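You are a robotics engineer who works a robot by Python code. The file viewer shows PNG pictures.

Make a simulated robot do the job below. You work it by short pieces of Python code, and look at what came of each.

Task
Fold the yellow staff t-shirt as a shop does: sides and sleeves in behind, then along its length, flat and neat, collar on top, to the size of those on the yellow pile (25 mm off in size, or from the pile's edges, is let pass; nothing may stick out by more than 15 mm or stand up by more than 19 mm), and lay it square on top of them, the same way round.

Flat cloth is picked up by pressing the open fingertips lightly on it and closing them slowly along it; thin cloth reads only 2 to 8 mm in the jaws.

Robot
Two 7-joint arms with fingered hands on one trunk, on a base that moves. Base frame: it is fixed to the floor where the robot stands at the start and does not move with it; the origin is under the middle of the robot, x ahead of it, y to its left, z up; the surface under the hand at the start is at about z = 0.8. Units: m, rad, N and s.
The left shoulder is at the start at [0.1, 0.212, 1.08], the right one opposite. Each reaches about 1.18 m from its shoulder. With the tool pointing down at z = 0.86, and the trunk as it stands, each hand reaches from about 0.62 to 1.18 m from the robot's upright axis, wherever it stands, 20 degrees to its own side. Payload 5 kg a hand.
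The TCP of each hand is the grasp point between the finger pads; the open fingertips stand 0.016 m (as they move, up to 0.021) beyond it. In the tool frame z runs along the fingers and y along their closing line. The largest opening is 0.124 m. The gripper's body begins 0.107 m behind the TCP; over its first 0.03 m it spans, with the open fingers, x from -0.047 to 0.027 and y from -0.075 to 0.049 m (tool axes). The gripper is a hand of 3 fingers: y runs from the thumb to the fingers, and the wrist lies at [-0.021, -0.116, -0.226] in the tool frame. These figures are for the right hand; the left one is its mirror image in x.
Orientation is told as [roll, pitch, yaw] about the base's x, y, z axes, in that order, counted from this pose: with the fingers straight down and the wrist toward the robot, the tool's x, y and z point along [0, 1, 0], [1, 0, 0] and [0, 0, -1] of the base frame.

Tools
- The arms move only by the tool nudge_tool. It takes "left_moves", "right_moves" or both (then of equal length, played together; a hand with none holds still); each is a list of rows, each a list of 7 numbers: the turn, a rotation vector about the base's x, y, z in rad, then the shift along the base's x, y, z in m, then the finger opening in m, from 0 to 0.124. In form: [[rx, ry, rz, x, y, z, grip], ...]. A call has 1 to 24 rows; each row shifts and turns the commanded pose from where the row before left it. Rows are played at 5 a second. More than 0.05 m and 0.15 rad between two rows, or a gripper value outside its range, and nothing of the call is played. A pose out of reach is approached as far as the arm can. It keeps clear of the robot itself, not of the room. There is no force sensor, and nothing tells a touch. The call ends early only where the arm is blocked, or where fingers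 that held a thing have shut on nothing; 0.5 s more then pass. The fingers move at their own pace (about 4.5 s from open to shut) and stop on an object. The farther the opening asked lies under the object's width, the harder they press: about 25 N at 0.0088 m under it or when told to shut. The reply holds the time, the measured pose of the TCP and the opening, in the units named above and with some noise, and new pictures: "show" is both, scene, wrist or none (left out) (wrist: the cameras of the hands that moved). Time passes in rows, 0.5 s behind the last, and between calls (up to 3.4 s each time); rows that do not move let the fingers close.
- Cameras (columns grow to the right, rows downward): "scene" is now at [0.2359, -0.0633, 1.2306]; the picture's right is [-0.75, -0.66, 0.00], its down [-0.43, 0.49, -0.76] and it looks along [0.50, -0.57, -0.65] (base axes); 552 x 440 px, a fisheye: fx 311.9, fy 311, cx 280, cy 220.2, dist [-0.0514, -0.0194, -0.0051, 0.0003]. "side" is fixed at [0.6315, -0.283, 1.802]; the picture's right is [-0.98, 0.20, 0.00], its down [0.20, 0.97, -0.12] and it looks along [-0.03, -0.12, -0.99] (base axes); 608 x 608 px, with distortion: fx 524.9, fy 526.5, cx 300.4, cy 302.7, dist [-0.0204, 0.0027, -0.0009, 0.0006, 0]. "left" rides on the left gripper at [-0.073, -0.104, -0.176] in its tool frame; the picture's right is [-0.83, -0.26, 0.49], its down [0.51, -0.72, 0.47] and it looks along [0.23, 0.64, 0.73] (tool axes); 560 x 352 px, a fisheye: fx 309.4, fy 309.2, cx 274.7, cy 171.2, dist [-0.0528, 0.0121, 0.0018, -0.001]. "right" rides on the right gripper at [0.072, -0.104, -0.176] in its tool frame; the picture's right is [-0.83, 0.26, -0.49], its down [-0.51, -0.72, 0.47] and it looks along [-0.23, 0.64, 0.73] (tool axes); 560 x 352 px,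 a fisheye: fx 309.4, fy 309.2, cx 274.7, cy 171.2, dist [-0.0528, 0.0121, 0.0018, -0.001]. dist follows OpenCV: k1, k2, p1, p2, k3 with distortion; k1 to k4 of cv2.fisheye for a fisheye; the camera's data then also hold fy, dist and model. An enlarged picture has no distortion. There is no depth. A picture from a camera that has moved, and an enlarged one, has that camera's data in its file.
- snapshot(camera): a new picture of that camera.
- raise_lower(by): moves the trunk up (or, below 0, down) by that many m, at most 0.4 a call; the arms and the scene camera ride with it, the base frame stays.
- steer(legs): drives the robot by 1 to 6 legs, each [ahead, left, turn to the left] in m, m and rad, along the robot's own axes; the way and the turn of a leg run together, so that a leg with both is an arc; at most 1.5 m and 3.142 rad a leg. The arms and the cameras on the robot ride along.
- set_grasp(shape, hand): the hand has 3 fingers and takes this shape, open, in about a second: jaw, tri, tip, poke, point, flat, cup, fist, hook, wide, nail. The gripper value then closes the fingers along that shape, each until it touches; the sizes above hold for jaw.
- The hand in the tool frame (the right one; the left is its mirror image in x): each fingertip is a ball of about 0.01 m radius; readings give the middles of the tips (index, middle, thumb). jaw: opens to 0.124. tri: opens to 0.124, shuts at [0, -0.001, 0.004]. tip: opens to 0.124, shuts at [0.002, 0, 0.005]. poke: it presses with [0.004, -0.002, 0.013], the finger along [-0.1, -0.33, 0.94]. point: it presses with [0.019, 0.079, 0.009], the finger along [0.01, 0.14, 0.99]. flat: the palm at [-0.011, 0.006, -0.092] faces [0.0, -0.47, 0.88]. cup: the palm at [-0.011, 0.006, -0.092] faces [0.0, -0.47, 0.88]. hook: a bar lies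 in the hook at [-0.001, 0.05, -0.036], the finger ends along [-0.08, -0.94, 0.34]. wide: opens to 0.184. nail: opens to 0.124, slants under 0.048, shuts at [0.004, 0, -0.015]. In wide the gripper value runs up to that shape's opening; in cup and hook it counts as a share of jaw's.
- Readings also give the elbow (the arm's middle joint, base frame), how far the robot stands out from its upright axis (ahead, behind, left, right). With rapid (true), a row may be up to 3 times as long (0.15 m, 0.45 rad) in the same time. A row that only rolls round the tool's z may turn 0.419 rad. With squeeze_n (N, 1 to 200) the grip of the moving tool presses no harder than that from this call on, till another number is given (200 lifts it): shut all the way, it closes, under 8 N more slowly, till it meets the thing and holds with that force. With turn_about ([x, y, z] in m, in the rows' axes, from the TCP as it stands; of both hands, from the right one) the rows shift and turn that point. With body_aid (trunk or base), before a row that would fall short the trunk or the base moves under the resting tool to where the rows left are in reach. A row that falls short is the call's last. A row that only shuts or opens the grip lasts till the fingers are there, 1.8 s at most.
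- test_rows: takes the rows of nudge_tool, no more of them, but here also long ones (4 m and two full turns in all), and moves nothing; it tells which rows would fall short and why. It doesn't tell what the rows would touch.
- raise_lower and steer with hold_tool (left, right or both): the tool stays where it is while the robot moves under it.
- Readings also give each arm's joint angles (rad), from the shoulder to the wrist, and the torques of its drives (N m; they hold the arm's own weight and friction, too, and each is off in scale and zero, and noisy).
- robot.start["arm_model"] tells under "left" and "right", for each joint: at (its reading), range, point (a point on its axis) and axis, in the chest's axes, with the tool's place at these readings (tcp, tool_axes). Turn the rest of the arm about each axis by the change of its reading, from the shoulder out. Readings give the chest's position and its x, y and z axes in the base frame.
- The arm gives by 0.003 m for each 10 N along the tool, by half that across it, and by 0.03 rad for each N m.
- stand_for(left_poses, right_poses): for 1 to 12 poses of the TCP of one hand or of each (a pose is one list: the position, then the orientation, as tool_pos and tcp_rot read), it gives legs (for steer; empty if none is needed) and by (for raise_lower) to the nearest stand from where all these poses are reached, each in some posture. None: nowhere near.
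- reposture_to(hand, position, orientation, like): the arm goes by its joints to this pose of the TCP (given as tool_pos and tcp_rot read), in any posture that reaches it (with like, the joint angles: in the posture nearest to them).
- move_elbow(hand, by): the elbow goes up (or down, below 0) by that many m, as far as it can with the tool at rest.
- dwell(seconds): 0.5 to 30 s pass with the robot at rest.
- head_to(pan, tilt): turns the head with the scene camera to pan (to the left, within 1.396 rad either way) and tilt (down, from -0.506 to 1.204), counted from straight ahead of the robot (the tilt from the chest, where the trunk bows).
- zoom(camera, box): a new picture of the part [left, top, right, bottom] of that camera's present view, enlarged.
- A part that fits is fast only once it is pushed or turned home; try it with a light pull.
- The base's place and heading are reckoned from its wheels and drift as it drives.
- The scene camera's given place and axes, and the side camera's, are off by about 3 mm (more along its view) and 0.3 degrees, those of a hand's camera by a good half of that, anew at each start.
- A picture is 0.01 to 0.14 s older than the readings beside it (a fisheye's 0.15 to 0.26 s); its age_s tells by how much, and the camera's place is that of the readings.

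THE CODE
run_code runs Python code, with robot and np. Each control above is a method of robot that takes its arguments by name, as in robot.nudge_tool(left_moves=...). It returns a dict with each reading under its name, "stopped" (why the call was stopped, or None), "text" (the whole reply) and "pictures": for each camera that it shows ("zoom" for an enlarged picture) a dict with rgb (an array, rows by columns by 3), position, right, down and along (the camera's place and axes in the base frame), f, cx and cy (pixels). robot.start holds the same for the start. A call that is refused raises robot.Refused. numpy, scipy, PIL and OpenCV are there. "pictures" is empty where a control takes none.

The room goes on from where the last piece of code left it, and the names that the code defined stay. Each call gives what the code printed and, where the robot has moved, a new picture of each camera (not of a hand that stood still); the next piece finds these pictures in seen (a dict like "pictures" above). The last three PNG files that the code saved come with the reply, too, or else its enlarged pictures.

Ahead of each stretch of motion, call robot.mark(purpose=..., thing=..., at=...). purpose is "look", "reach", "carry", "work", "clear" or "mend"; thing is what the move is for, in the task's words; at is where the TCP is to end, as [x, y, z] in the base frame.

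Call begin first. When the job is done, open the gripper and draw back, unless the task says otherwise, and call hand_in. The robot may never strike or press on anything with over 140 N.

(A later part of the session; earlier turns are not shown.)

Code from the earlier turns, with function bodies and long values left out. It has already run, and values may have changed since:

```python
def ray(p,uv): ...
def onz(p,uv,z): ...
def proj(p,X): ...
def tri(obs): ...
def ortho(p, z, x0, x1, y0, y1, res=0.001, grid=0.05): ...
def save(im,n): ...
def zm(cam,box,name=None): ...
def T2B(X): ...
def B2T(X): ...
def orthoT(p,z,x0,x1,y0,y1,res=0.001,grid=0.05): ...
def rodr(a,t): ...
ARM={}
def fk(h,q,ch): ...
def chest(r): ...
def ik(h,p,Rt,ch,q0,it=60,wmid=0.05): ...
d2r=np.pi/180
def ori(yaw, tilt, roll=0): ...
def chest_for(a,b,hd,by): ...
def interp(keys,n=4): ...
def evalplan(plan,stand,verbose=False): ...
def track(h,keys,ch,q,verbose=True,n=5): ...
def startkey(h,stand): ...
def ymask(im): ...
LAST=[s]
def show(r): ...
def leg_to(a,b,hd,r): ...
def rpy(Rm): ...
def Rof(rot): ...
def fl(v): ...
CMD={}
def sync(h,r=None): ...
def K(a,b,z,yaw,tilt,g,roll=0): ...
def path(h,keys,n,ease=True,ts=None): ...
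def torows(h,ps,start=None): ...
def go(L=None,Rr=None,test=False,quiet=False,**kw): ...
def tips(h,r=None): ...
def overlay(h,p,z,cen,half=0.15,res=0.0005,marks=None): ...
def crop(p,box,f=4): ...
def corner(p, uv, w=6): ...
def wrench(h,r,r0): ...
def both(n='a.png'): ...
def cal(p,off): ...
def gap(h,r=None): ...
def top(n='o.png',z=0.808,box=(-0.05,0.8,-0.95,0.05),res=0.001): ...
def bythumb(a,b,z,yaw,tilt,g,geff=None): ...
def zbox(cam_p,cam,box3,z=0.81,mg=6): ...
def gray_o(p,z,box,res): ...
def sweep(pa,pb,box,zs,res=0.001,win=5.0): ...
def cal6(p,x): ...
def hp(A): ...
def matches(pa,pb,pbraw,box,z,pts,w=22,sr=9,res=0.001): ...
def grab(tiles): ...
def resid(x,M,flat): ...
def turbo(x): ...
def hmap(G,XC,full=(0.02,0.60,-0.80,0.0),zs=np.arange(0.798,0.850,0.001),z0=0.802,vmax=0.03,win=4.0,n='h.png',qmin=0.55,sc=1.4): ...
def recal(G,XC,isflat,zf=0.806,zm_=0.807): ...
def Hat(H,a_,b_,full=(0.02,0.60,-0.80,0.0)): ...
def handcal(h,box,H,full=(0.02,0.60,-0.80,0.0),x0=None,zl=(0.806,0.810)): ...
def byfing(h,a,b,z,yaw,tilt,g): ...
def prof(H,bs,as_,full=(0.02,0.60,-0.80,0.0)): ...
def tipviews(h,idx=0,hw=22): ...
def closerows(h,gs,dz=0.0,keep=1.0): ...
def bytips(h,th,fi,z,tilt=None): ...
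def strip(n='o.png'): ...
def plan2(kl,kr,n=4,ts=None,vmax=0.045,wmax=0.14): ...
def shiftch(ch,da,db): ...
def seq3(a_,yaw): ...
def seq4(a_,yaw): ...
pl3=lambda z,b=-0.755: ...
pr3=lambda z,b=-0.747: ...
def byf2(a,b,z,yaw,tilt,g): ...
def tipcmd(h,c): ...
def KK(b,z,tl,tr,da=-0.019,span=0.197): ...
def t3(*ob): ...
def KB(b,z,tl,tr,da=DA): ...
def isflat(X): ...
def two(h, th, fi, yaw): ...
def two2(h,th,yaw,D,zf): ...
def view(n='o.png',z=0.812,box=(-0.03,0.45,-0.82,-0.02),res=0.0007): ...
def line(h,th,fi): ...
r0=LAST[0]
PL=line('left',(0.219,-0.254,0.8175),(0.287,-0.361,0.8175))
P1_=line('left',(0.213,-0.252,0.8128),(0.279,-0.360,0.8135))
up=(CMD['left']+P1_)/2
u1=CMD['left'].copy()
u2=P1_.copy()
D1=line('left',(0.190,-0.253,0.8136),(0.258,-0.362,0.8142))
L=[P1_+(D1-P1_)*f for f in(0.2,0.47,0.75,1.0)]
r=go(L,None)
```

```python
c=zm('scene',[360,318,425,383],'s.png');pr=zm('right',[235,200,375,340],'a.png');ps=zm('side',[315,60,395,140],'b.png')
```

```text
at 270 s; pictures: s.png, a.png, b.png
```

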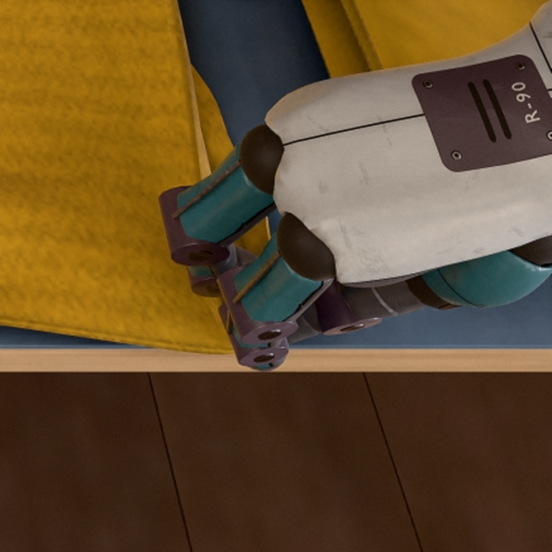

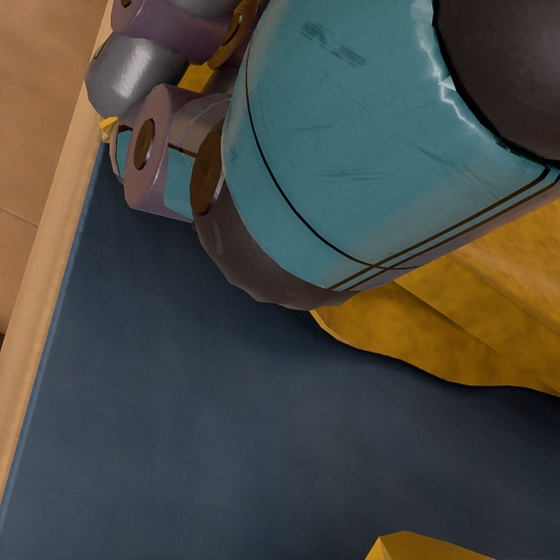

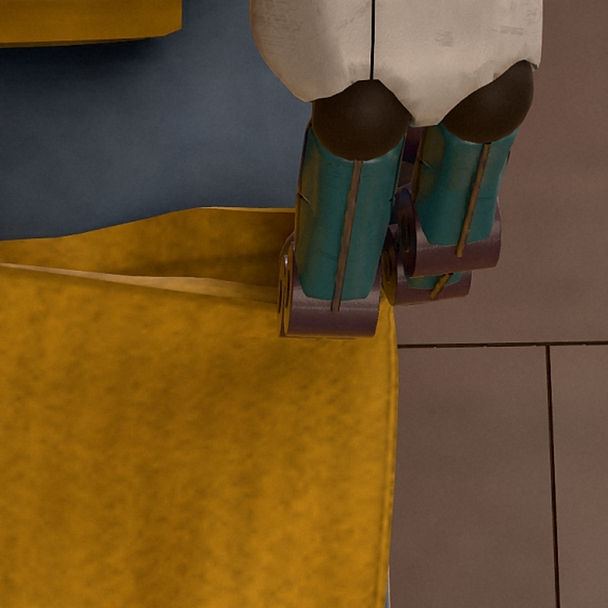

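```python
c=CMD['left'].copy();u=c.copy();u[2]+=0.022
L,_=plan2([u,K(0.21,-0.275,0.865,-30,1,0.06),K(0.208,-0.255,0.868,0,2,0.028)],None,n=16)
r=go(L,None)
pl=zm('left',[200,140,412,352],'a.png')
save(overlay('left',robot.snapshot(camera='left')['pictures']['left'],0.815,CMD['left'][:2],half=0.14,res=0.0004),'b.png')
c=zm('scene',[150,235,270,355],'s.png')
```

```text
l t 274.2 T [ 0.2088 -0.2543  0.8686] err [0.8 0.7 0.6] rerr [-0.005  0.002 -0.001] w 0.0285 tq [27.81, 10.35, 15.89, 6.08, -0.83, 0.37, -0.11]
at 274 s; pictures: scene, left, side, a.png, b.png, s.png
```

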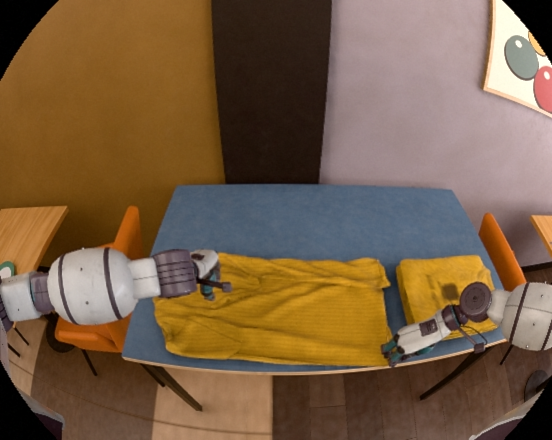

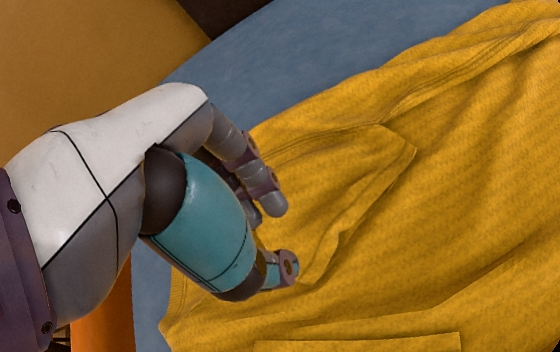

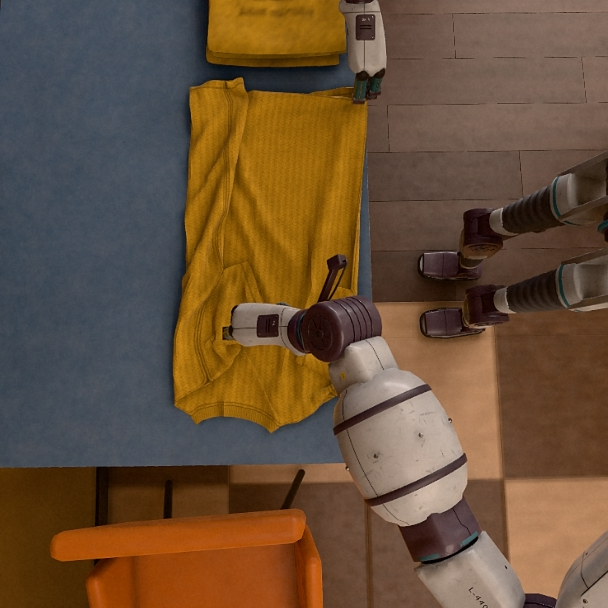

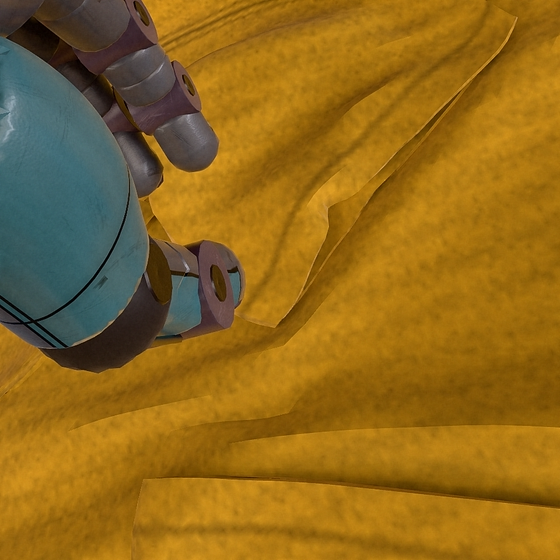

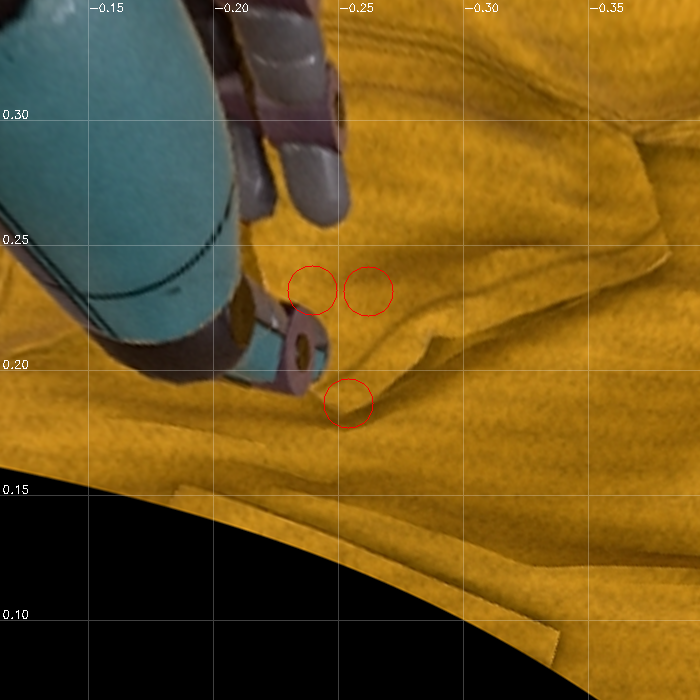

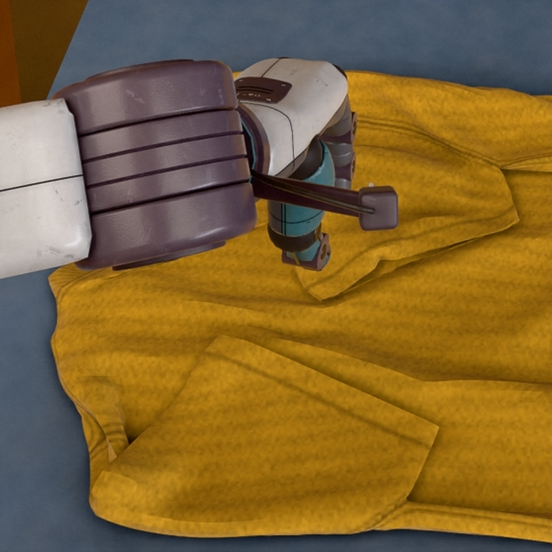

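```python
r0=LAST[0]
PL=two('left',(0.195,-0.253,0.8148),(0.243,-0.253,0.8152),0)
m=PL.copy();m[2]+=0.02
L,_=plan2([m,PL],None,n=5);L=list(L)
r=go(L,None)
print(tips('left'),wrench('left',r,r0))
L=[]
for g_ in(0.024,0.019,0.014,0.009,0.0,0.0,0.0):
    p=PL.copy();p[6]=g_;p[2]-=0.0008*(1-g_/0.028);L.append(p)
r=go(L,None)
print(tips('left'),wrench('left',r,r0),gap('left'))
pl=zm('left',[215,170,375,330],'a.png')
```

```text
l t 275.8 T [ 0.2189 -0.2524  0.8205] err [0.4 0.6 1.5] rerr [-0.002  0.003 -0.001] w 0.0269 tq [25.2, 12.04, 13.87, 5.46, -0.51, 0.25, -0.17]
[[ 0.2419 -0.2605  0.8167]
 [ 0.243  -0.2374  0.8167]
 [ 0.1942 -0.2531  0.8151]] [ 1.1337 -1.0151  2.8412]
l t 277.9 T [ 0.2193 -0.2522  0.8189] err [0.7 0.8 0.7] rerr [-0.002  0.001 -0.001] w 0.0066 tq [27.11, 11.82, 15.3, 6.52, -0.65, 0.47, -0.04]
[[ 0.2313 -0.2614  0.815 ]
 [ 0.229  -0.2377  0.8166]
 [ 0.216  -0.2534  0.8188]] [ 1.7749 -0.7573 -0.7301] [17.7 20.5]
at 278 s; pictures: scene, left, side, a.png
```

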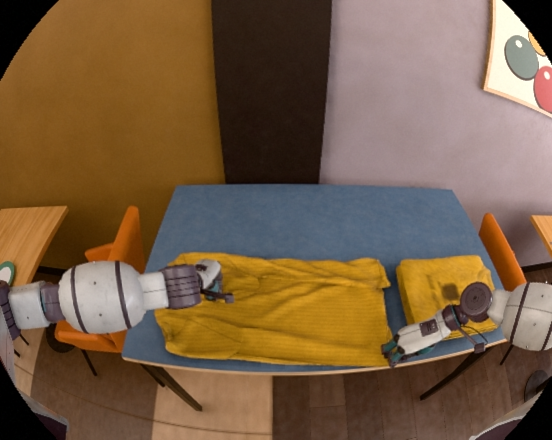

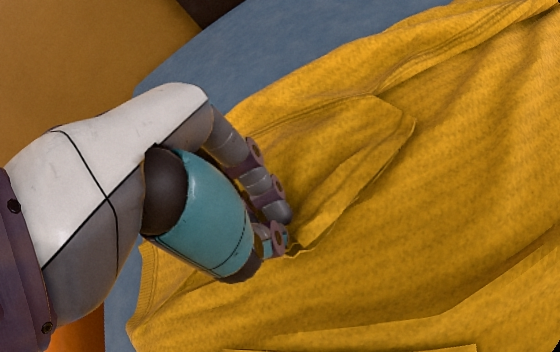

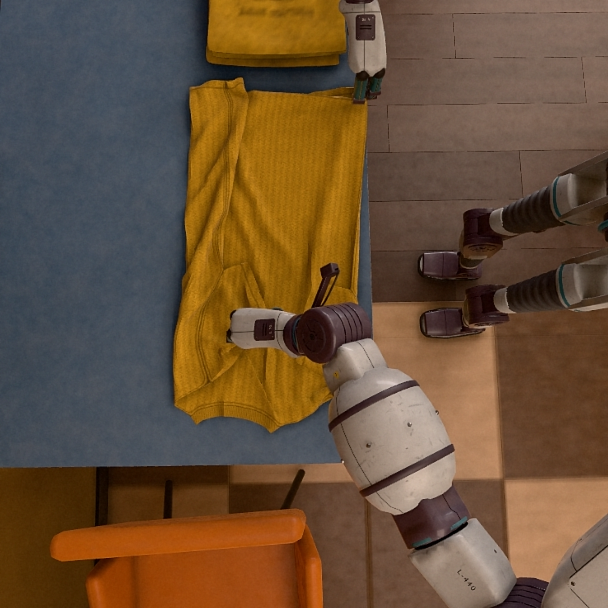

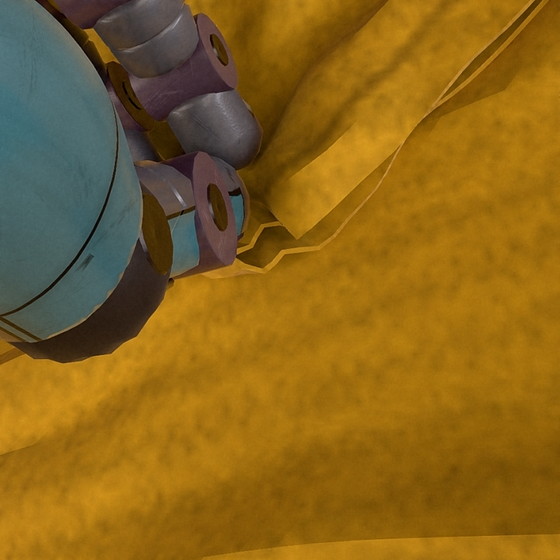

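```python
L,_=plan2([K(0.215,-0.2525,0.838,0,4,0),K(0.195,-0.253,0.85,0,8,0)],None,n=5)
r=go(L,None)
print(gap('left'))
pl=zm('left',[200,140,412,352],'a.png');c=zm('scene',[150,235,270,355],'s.png');view()
```

```text
l t 279.9 T [ 0.1959 -0.2527  0.8508] err [0.9 0.3 0.8] rerr [-0.003  0.004 -0.001] w 0.0043 tq [25.41, 12.28, 15.14, 7.19, -1.01, 0.24, -0.07]
[14.5 19. ]
at 280 s; pictures: scene, left, side, a.png, s.png, o.png
```

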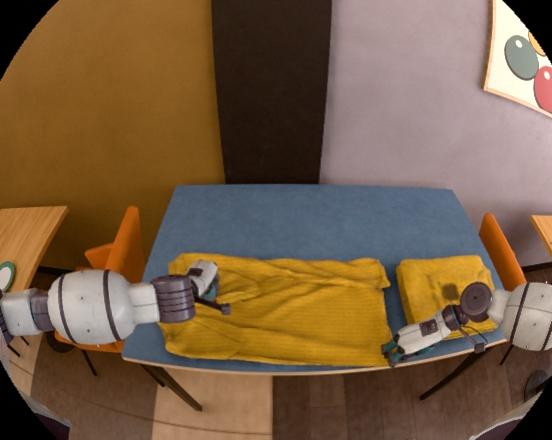

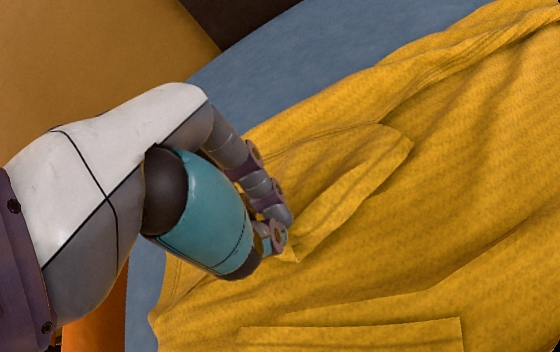

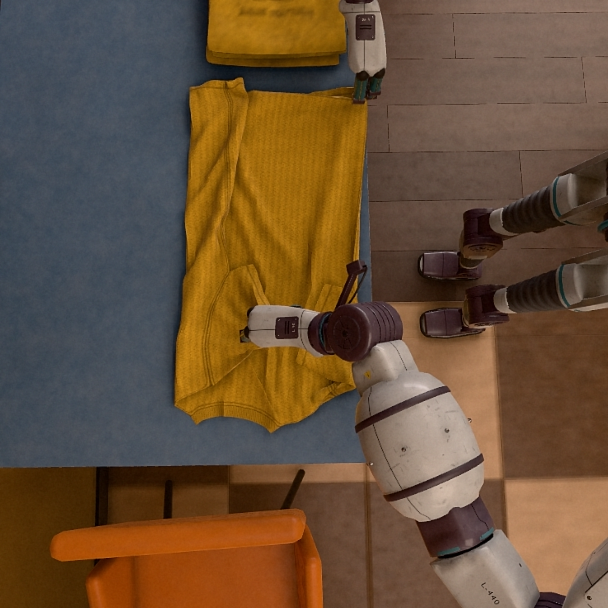

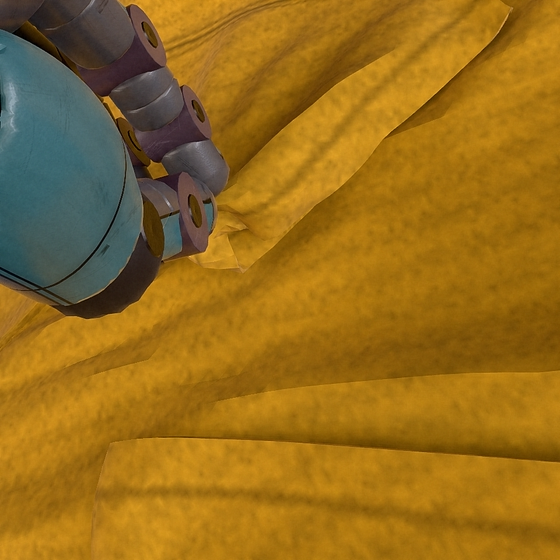

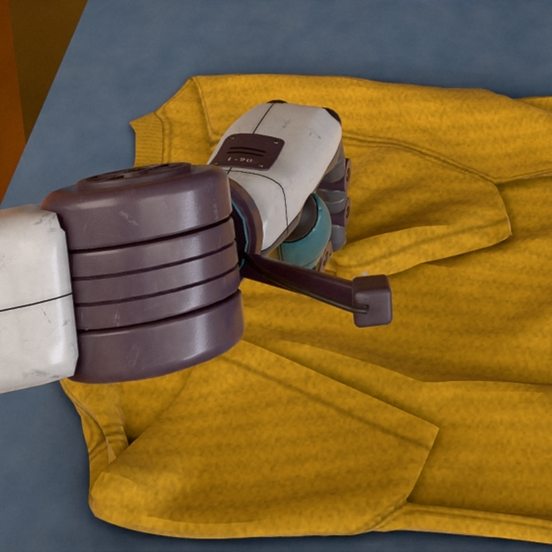

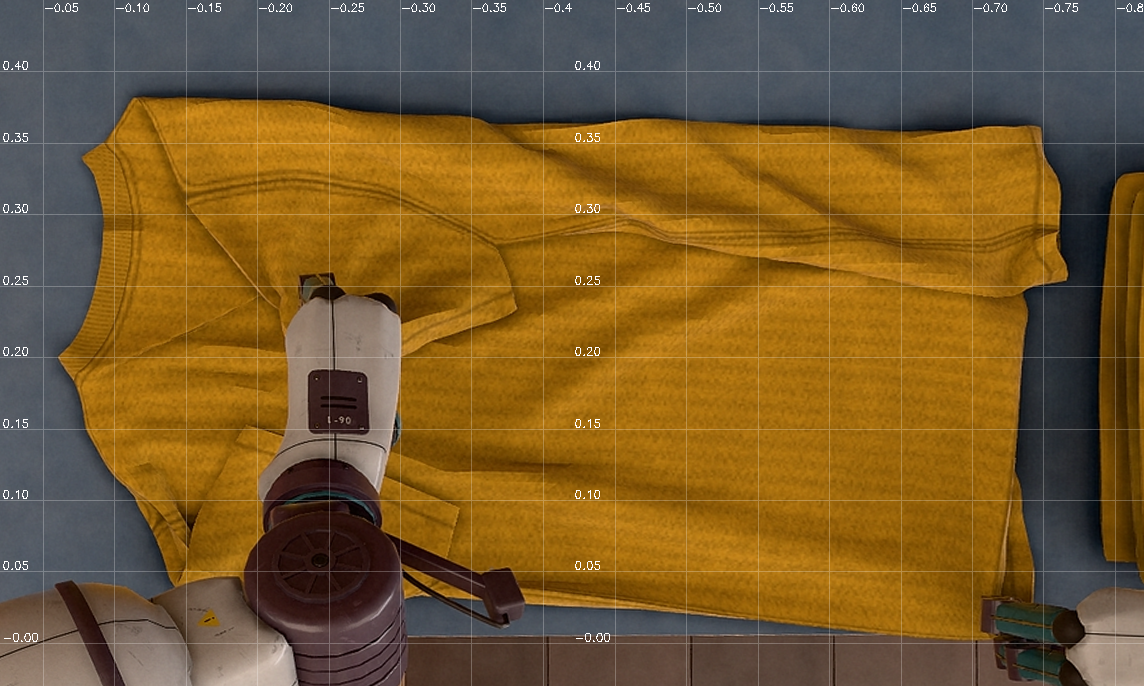

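```python
r=LAST[0];ch=chest(r)
kl=[CMD['left'][:6],K(0.125,-0.205,0.82,-25,0,0)[:6],K(0.13,-0.215,0.95,-35,-5,0)[:6],K(0.15,-0.225,1.09,-50,-10,0)[:6],K(0.085,-0.225,1.035,-50,-10,0)[:6],K(0.2,-0.23,0.96,-40,-10,0)[:6],K(0.33,-0.235,0.84,-32,-10,0)[:6]]
o,q=track('left',kl,ch,np.array(r['left_joint angles']));print(o[:,0].max(),o[:,1].min())
kr=[CMD['right'][:6],K(0.06,-0.725,0.92,60,0,0)[:6],K(0.135,-0.725,0.99,20,0,0)[:6],K(0.07,-0.725,0.93,0,-10,0)[:6],K(0.15,-0.73,0.90,-20,-5,0)[:6],K(0.22,-0.735,0.835,-45,0,0)[:6]]
o,q=track('right',kr,ch,np.array(r['right_joint angles']));print(o[:,0].max(),o[:,1].min())
print(ARM['left']['lo'],ARM['left']['hi'])
```

```text
l [ 0.195 -0.253  0.85   0.     8.     0.   ] e0.000 [ 0.97  0.95 -1.4   2.11  0.16 -1.17  1.41] mg 0.40 elb [-0.15  0.15  1.15]
l [  0.125  -0.205   0.82  -25.      0.      0.   ] e0.000 [ 0.89  1.14 -1.35  2.12  0.46 -0.78  0.86] mg 0.40 elb [-0.21  0.2   1.19]
l [  0.13   -0.215   0.95  -35.     -5.      0.   ] e0.000 [ 1.06  1.18 -1.22  2.23  0.93 -0.98  0.5 ] mg 0.29 elb [-0.19  0.21  1.24]
l [  0.15   -0.225   1.09  -50.    -10.      0.   ] e0.000 [ 1.33  1.12 -1.15  2.18  1.37 -1.24  0.15] mg 0.33 elb [-0.14  0.2   1.28]
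l [  0.085  -0.225   1.035 -50.    -10.      0.   ] e0.000 [ 1.23  1.21 -1.21  2.32  1.24 -1.14  0.23] mg 0.19 elb [-0.19  0.22  1.27]
l [  0.2   -0.23   0.96 -40.   -10.     0.  ] e0.000 [ 1.17  1.02 -1.23  2.02  1.11 -1.1   0.29] mg 0.49 elb [-0.13  0.17  1.22]
l [  0.33   -0.235   0.84  -32.    -10.      0.   ] e0.000 [ 1.11  0.77 -1.22  1.56  1.02 -0.98  0.21] mg 0.95 elb [-0.07  0.09  1.15]
6.427681562542231e-16 0.18907775158062323
r [ 0.018 -0.726  0.823 90.     8.     0.   ] e0.000 [ 0.78  1.33 -1.24  1.96  2.02 -0.74 -1.46] mg 0.56 elb [-0.27 -1.1   1.25]
r [ 0.06  -0.725  0.92  60.     0.     0.   ] e0.000 [ 0.79  1.43 -1.09  2.19  1.44 -0.64 -0.41] mg 0.32 elb [-0.29 -1.11  1.29]
r [ 0.135 -0.725  0.99  20.     0.     0.   ] e0.000 [ 0.82  1.36 -0.95  2.28  0.86 -0.93  0.69] mg 0.23 elb [-0.27 -1.1   1.27]
r [  0.07   -0.725   0.93    0.    -10.      0.   ] e0.000 [ 0.74  1.31 -0.99  2.35  0.69 -1.2   1.1 ] mg 0.16 elb [-0.27 -1.09  1.25]
r [  0.15  -0.73   0.9  -20.    -5.     0.  ] e0.000 [ 0.78  1.14 -1.02  2.2   0.51 -1.37  1.4 ] mg 0.32 elb [-0.22 -1.06  1.19]
r [  0.22   -0.735   0.835 -45.      0.      0.   ] e0.000 [ 0.81  0.92 -1.07  1.95  0.33 -1.58  1.73] mg 0.42 elb [-0.17 -1.    1.12]
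5.939350235126989e-16 0.162867844072752
[-1.1519 -0.4014 -2.5656  0.0349 -2.8623 -2.0071 -3.002 ] [2.9671 2.5656 2.5656 2.5133 2.8623 2.0071 3.002 ]
at 280 s; pictures: none, as the robot has not moved
```

```python
l=K(0.184,-0.254,0.825,0,6,0)
L,_=plan2([l],None,n=3);L=list(L)
for dz,g_ in((0.0,0.006),(0.002,0.012),(0.006,0.017),(0.014,0.022)):
    p=l.copy();p[2]+=dz;p[6]=g_;L.append(p)
u=np.array([np.cos(-22*d2r),np.sin(-22*d2r)])
fi=np.array([0.129,-0.214]);th=fi-0.048*u
PL=two('left',(*th,0.8155),(*fi,0.8175),-22);print(PL)
h1=PL.copy();h1[2]+=0.04
CMD0=CMD['left'].copy();CMD['left']=L[-1].copy()
L2,_=plan2([K(0.165,-0.243,0.862,-6,4,0.028),h1],None,n=6);CMD['left']=CMD0
r=go(L+list(L2),None)
pl=zm('left',[200,140,412,352],'a.png')
save(overlay('left',robot.snapshot(camera='left')['pictures']['left'],0.817,CMD['left'][:2],half=0.14,res=0.0004),'b.png')
view()
```

```text
[  0.1062  -0.2048   0.8205 -22.       4.7712   0.       0.0285]
l t 283.2 T [ 0.1062 -0.2037  0.861 ] err [0.  1.  0.5] rerr [ 0.003 -0.003  0.004] w 0.0273 tq [19.49, 15.81, 14.09, 6.66, -0.49, 0.82, -0.01]
at 283 s; pictures: scene, left, side, a.png, b.png, o.png
```

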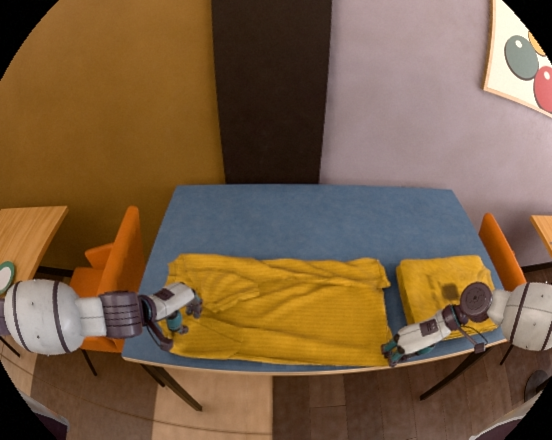

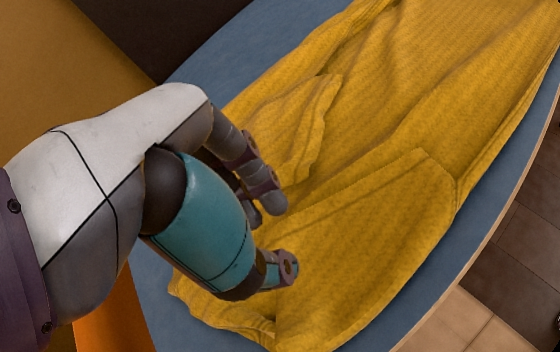

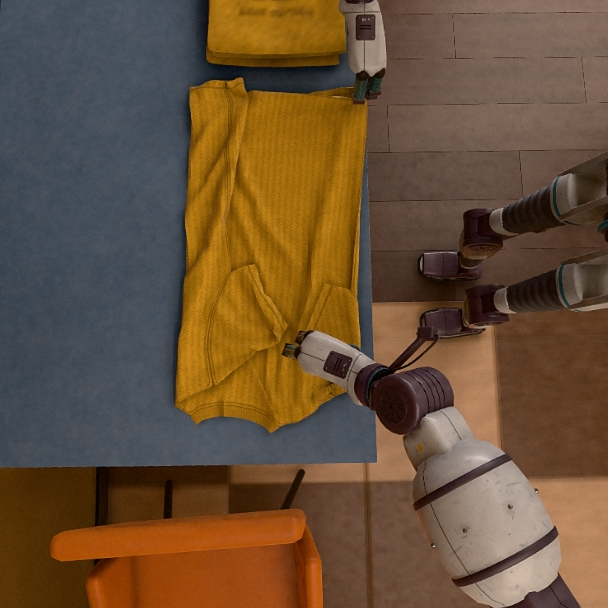

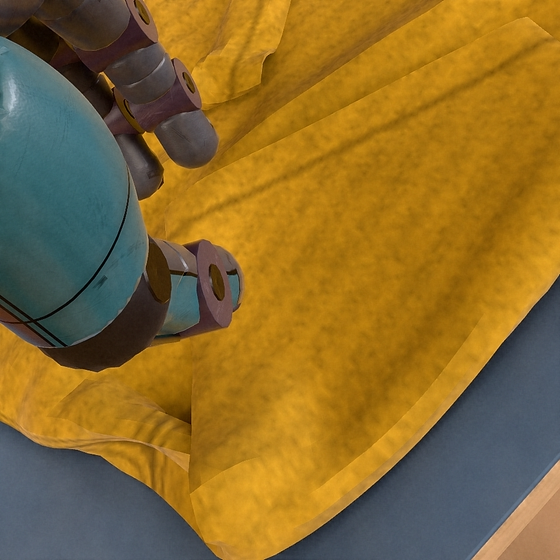

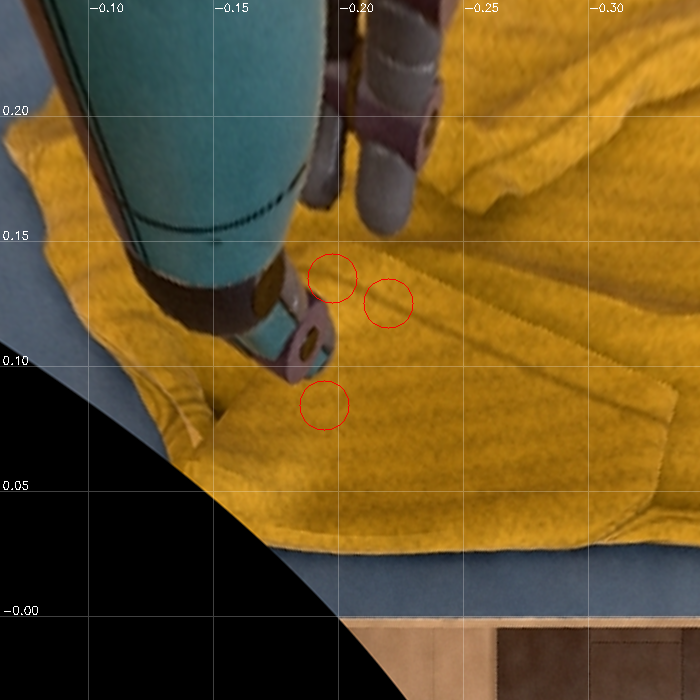

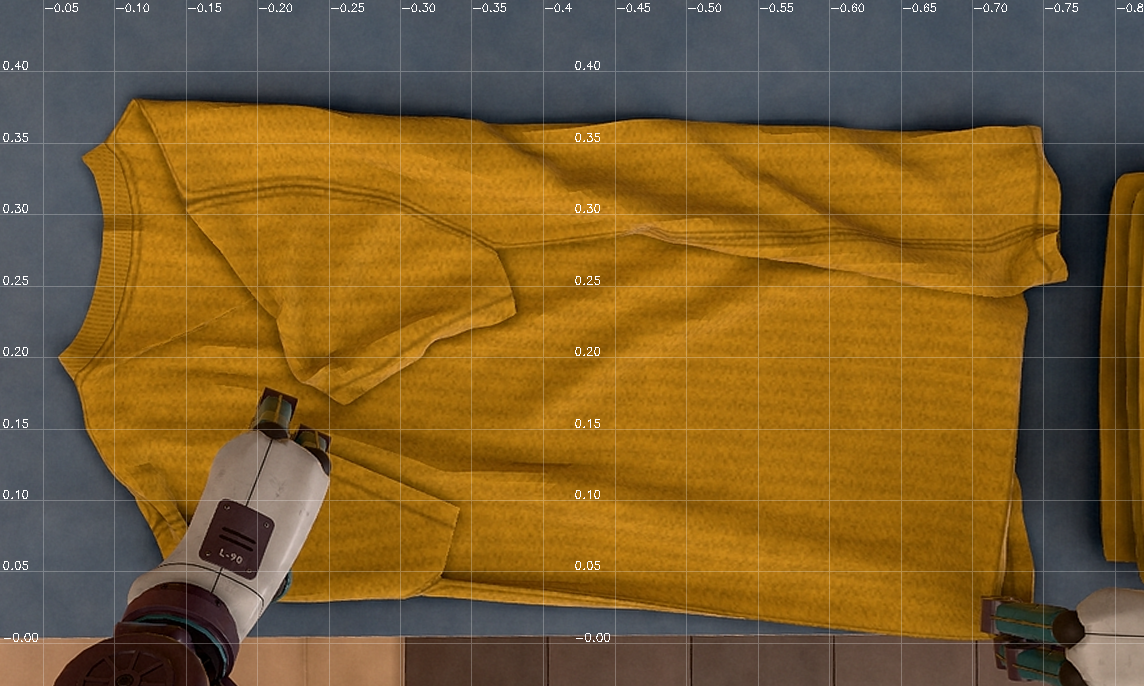

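```python
r0=LAST[0]
fi=np.array([0.132,-0.218]);th=fi-0.050*u
PL=two('left',(*th,0.8150),(*fi,0.8160),-22)
m=PL.copy();m[2]+=0.018
L,_=plan2([m,PL],None,n=5)
r=go(L,None)
print(tips('left'),wrench('left',r,r0))
pl=zm('left',[215,170,375,330],'a.png')
```

```text
l t 284.5 T [ 0.1094 -0.2082  0.821 ] err [1.1 0.2 1.5] rerr [ 0.     0.001 -0.001] w 0.0293 tq [19.63, 16.68, 12.96, 6.24, -0.39, 0.7, -0.09]
[[ 0.129  -0.2251  0.8172]
 [ 0.1386 -0.203   0.8178]
 [ 0.0857 -0.1978  0.817 ]] [ 0.7676 -0.9494  0.0965]
at 285 s; pictures: scene, left, side, a.png
```

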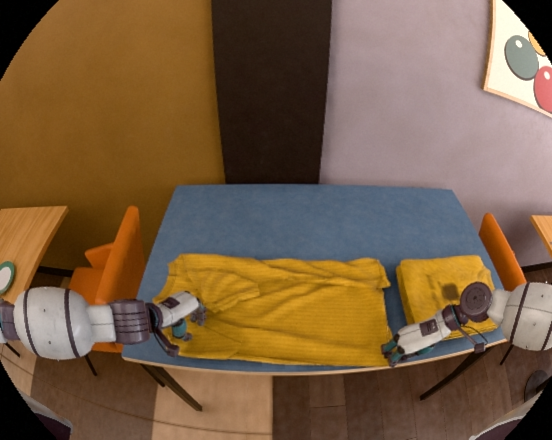

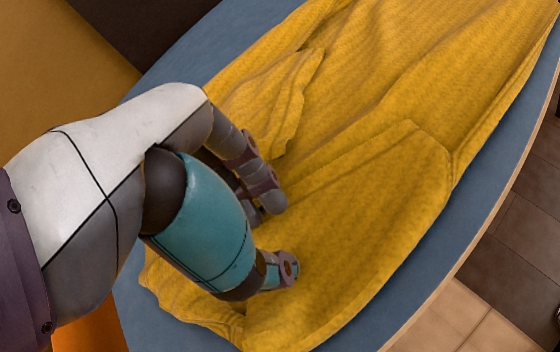

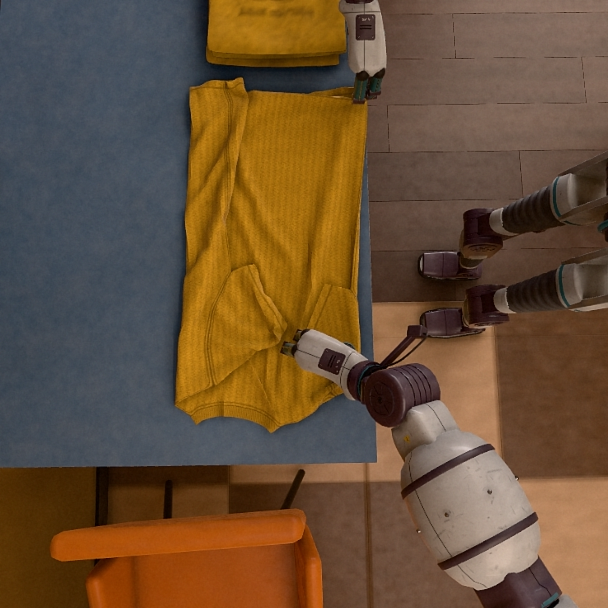

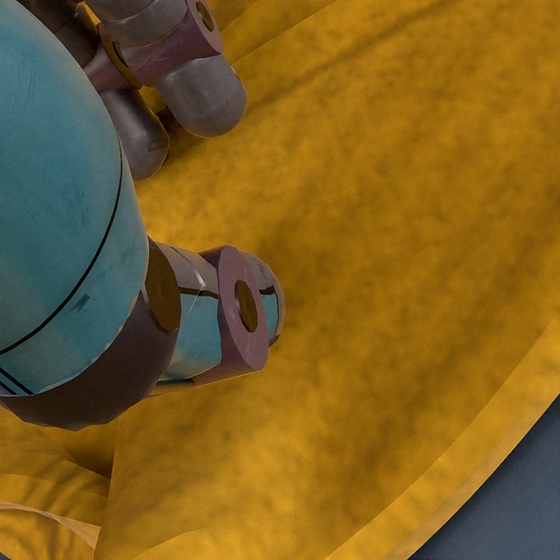

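```python
L=[]
for g_ in(0.026,0.021,0.016,0.011,0.006,0.0,0.0):
    p=PL.copy();p[6]=g_;p[2]-=0.0008+0.0012*(1-g_/0.03);L.append(p)
r=go(L,None)
print(tips('left'),wrench('left',r,r0),gap('left'))
c=CMD['left'].copy()
L,_=plan2([K(c[0]+0.002,c[1]-0.001,0.87,-25,2,0)],None,n=5)
r=go(L,None);print(gap('left'))
pl=zm('left',[200,140,412,352],'a.png');c=zm('scene',[140,255,260,375],'s.png')
```

```text
l t 286.9 T [ 0.1092 -0.2078  0.8184] err [0.9 0.6 0.9] rerr [-0.    -0.001  0.001] w 0.0066 tq [19.66, 16.64, 13.38, 6.32, -0.46, 0.53, -0.09]
[[ 0.1179 -0.2196  0.8157]
 [ 0.1223 -0.1969  0.8163]
 [ 0.1032 -0.2067  0.8164]] [ 0.6363 -1.2253 -0.1951] [19.5 21.4]
l t 288.3 T [ 0.1106 -0.2089  0.8704] err [0.2 0.5 0.4] rerr [-0. -0.  0.] w 0.0035 tq [20.94, 14.9, 14.69, 6.5, -0.45, 0.93, -0.08]
[19.4 20.6]
at 288 s; pictures: scene, left, side, a.png, s.png
```

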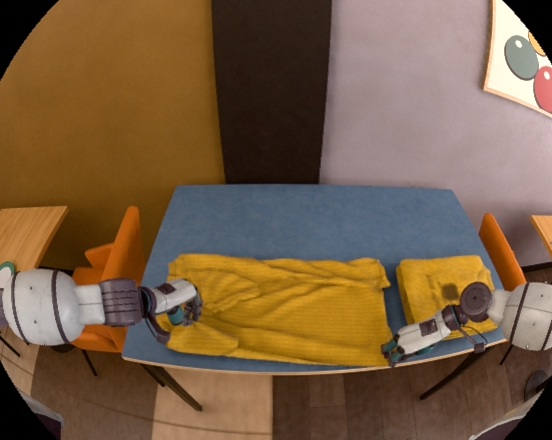

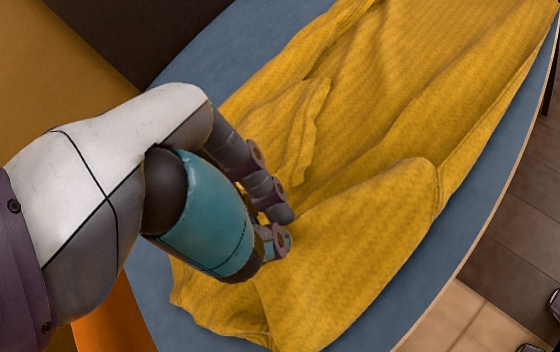

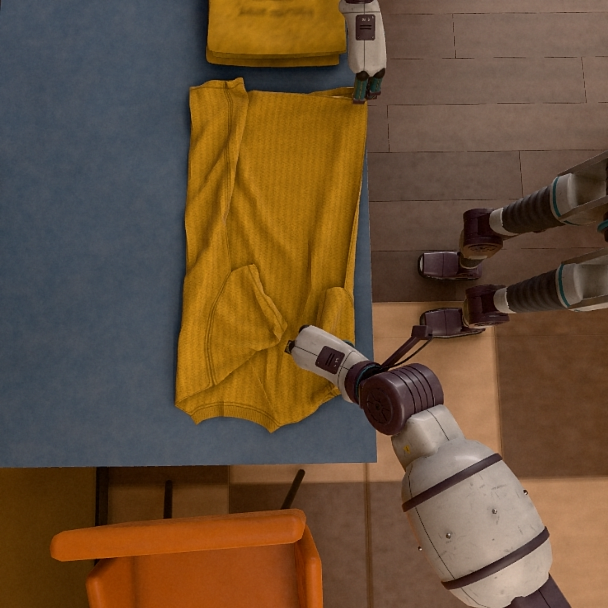

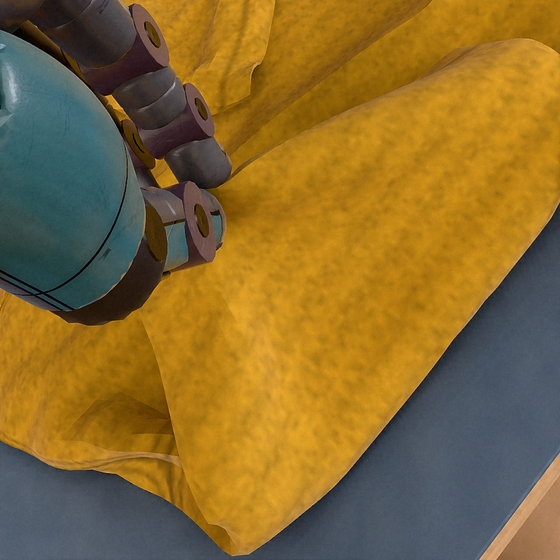

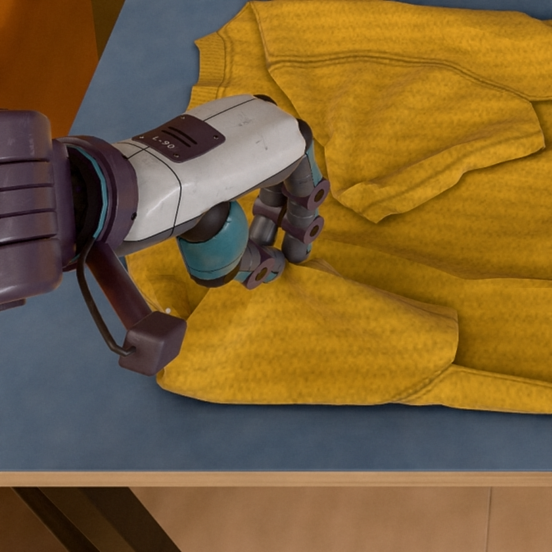

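```python
robot.mark(purpose='mend',thing='yellow staff t-shirt: fold the near side and sleeve in again',at=list(T2B([0.30,-0.23,0.835])))
kl=[K(0.115,-0.215,0.97,-34,-4,0),K(0.150,-0.222,1.065,-42,-8,0)]
kr=[K(0.06,-0.725,0.905,58,2,0),K(0.14,-0.724,0.985,22,-4,0)]
L,Rr=plan2(kl,kr,n=12,ts=[0,0.5,1])
t=go(L,Rr,test=True)
if 'every row' in t['text']:
    r=go(L,Rr);print(gap('left'),gap('right'))
    c=zm('scene',[130,150,430,400],'s.png');view()
```

```text
left 12 max step [0.021 0.04 ]
right 12 max step [0.024 0.131]
every row is in reach
left fingertips at the last pose, as now bent (base frame): [[0.63, -0.344, 1.059], [0.647, -0.326, 1.062], [0.627, -0.326, 1.066]]
right fingertips at the last pose, as now bent (base frame): [[0.53, -0.81, 0.98], [0.534, -0.834, 0.981], [0.522, -0.822, 0.983]]
l t 291.3 T [ 0.1507 -0.2215  1.0661] err [0.7 0.5 1.1] rerr [ 0.004 -0.003  0.001] w 0.0023 tq [26.04, 4.94, 17.29, 0.4, -0.09, 1.01, -0.09]
r t 291.3 T [ 0.1393 -0.7234  0.984 ] err [-0.7  0.6 -1. ] rerr [ 0.004 -0.004  0.001] w 0.002 tq [17.55, 19.2, 17.79, 5.78, -0.3, 1.31, -0.15]
[19.1 20.2] [15.9 17. ]
at 292 s; pictures: scene, right, left, side, s.png, o.png
```

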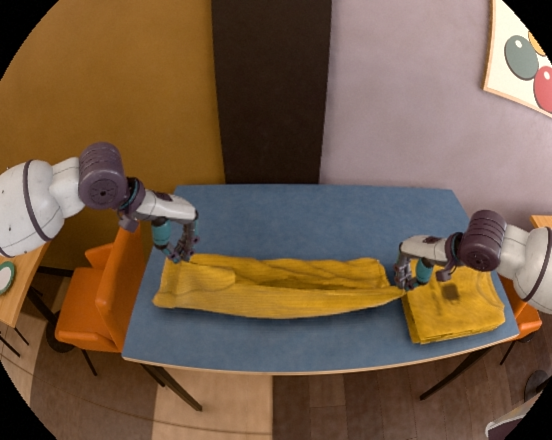

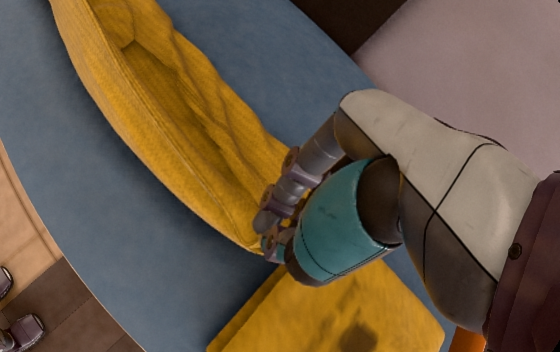

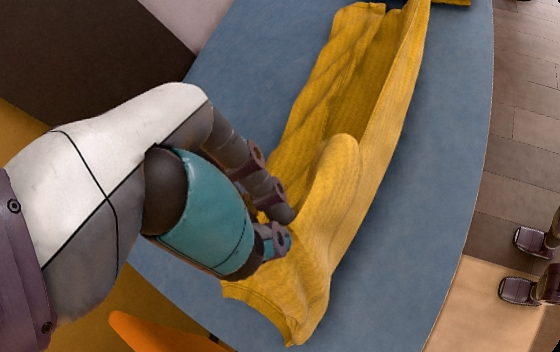

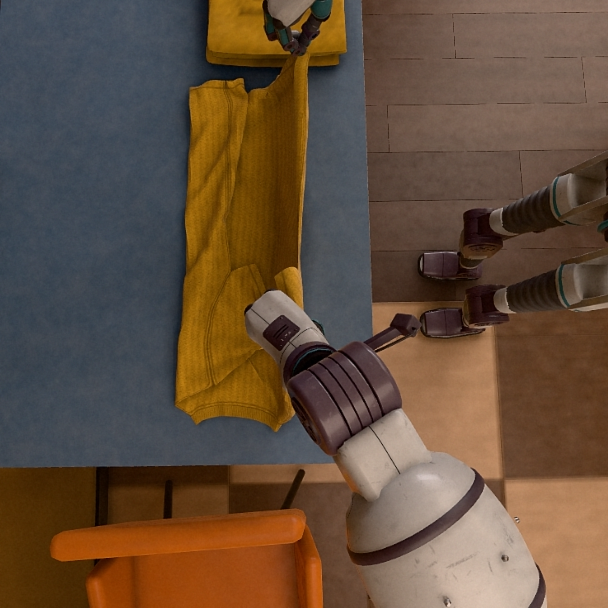

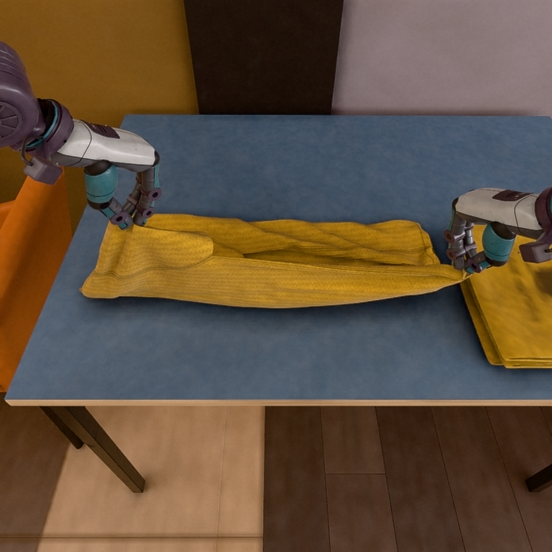

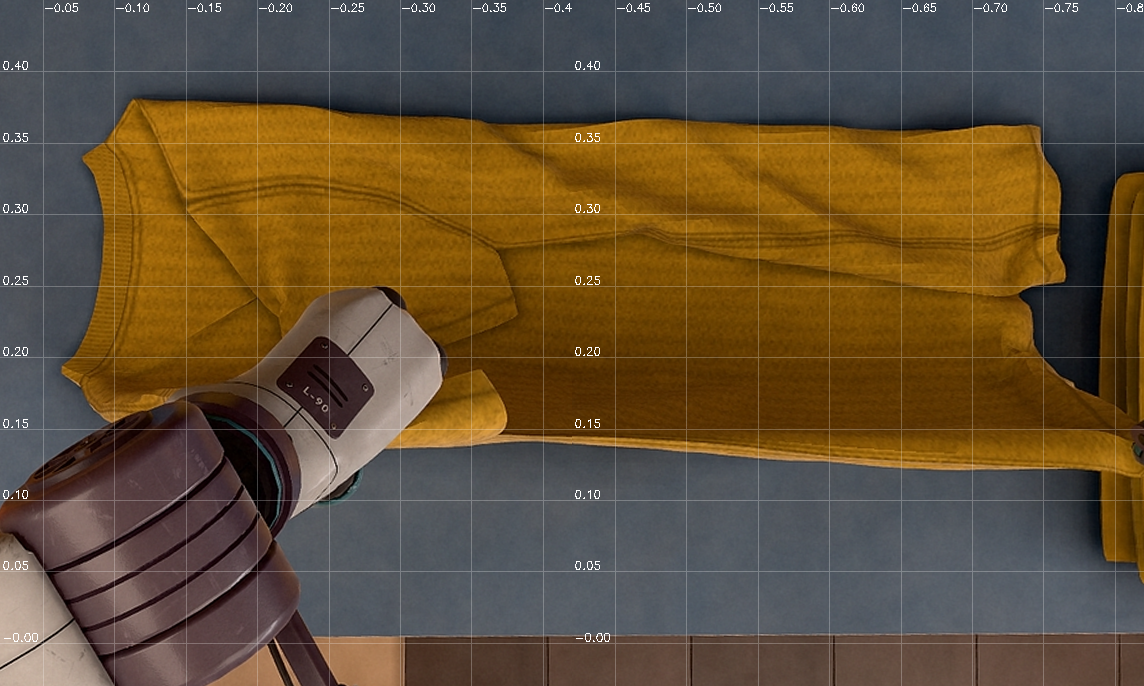

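```python
kl=[K(0.105,-0.222,1.025,-42,-9,0),K(0.072,-0.222,0.975,-42,-9,0),K(0.115,-0.224,0.958,-40,-7,0),K(0.19,-0.227,0.925,-36,-6,0),K(0.245,-0.23,0.858,-32,-6,0)]
kr=[K(0.09,-0.725,0.955,10,-7,0),K(0.052,-0.726,0.918,0,-9,0),K(0.088,-0.727,0.908,-15,-6,0),K(0.142,-0.729,0.89,-40,-3,0),K(0.185,-0.731,0.848,-62,0,0)]
L,Rr=plan2(kl,kr,n=20,ts=[0,0.18,0.36,0.54,0.76,1])
t=go(L,Rr,test=True)
if 'every row' in t['text']:
    r=go(L,Rr);print(gap('left'),gap('right'))
    c=zm('scene',[130,150,430,400],'s.png');view()
```

```text
left 20 max step [0.022 0.02 ]
right 20 max step [0.02  0.118]
every row is in reach
left fingertips at the last pose, as now bent (base frame): [[0.725, -0.371, 0.852], [0.739, -0.349, 0.855], [0.719, -0.353, 0.858]]
right fingertips at the last pose, as now bent (base frame): [[0.58, -0.84, 0.843], [0.556, -0.846, 0.844], [0.567, -0.833, 0.847]]
l t 296.8 T [ 0.2455 -0.2294  0.8588] err [0.5 0.6 0.8] rerr [ 0.002 -0.003 -0.007] w 0.002 tq [31.33, 8.52, 17.89, 3.63, -0.11, 1.09, -0.06]
r t 296.8 T [ 0.1845 -0.7305  0.8476] err [-0.5  0.5 -0.4] rerr [-0.002 -0.002  0.001] w 0.0008 tq [24.49, 15.85, 16.07, 9.75, -1.05, -0.17, -0.1]
[19.1 21.6] [15.2 17.8]
at 297 s; pictures: scene, right, left, side, s.png, o.png
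```

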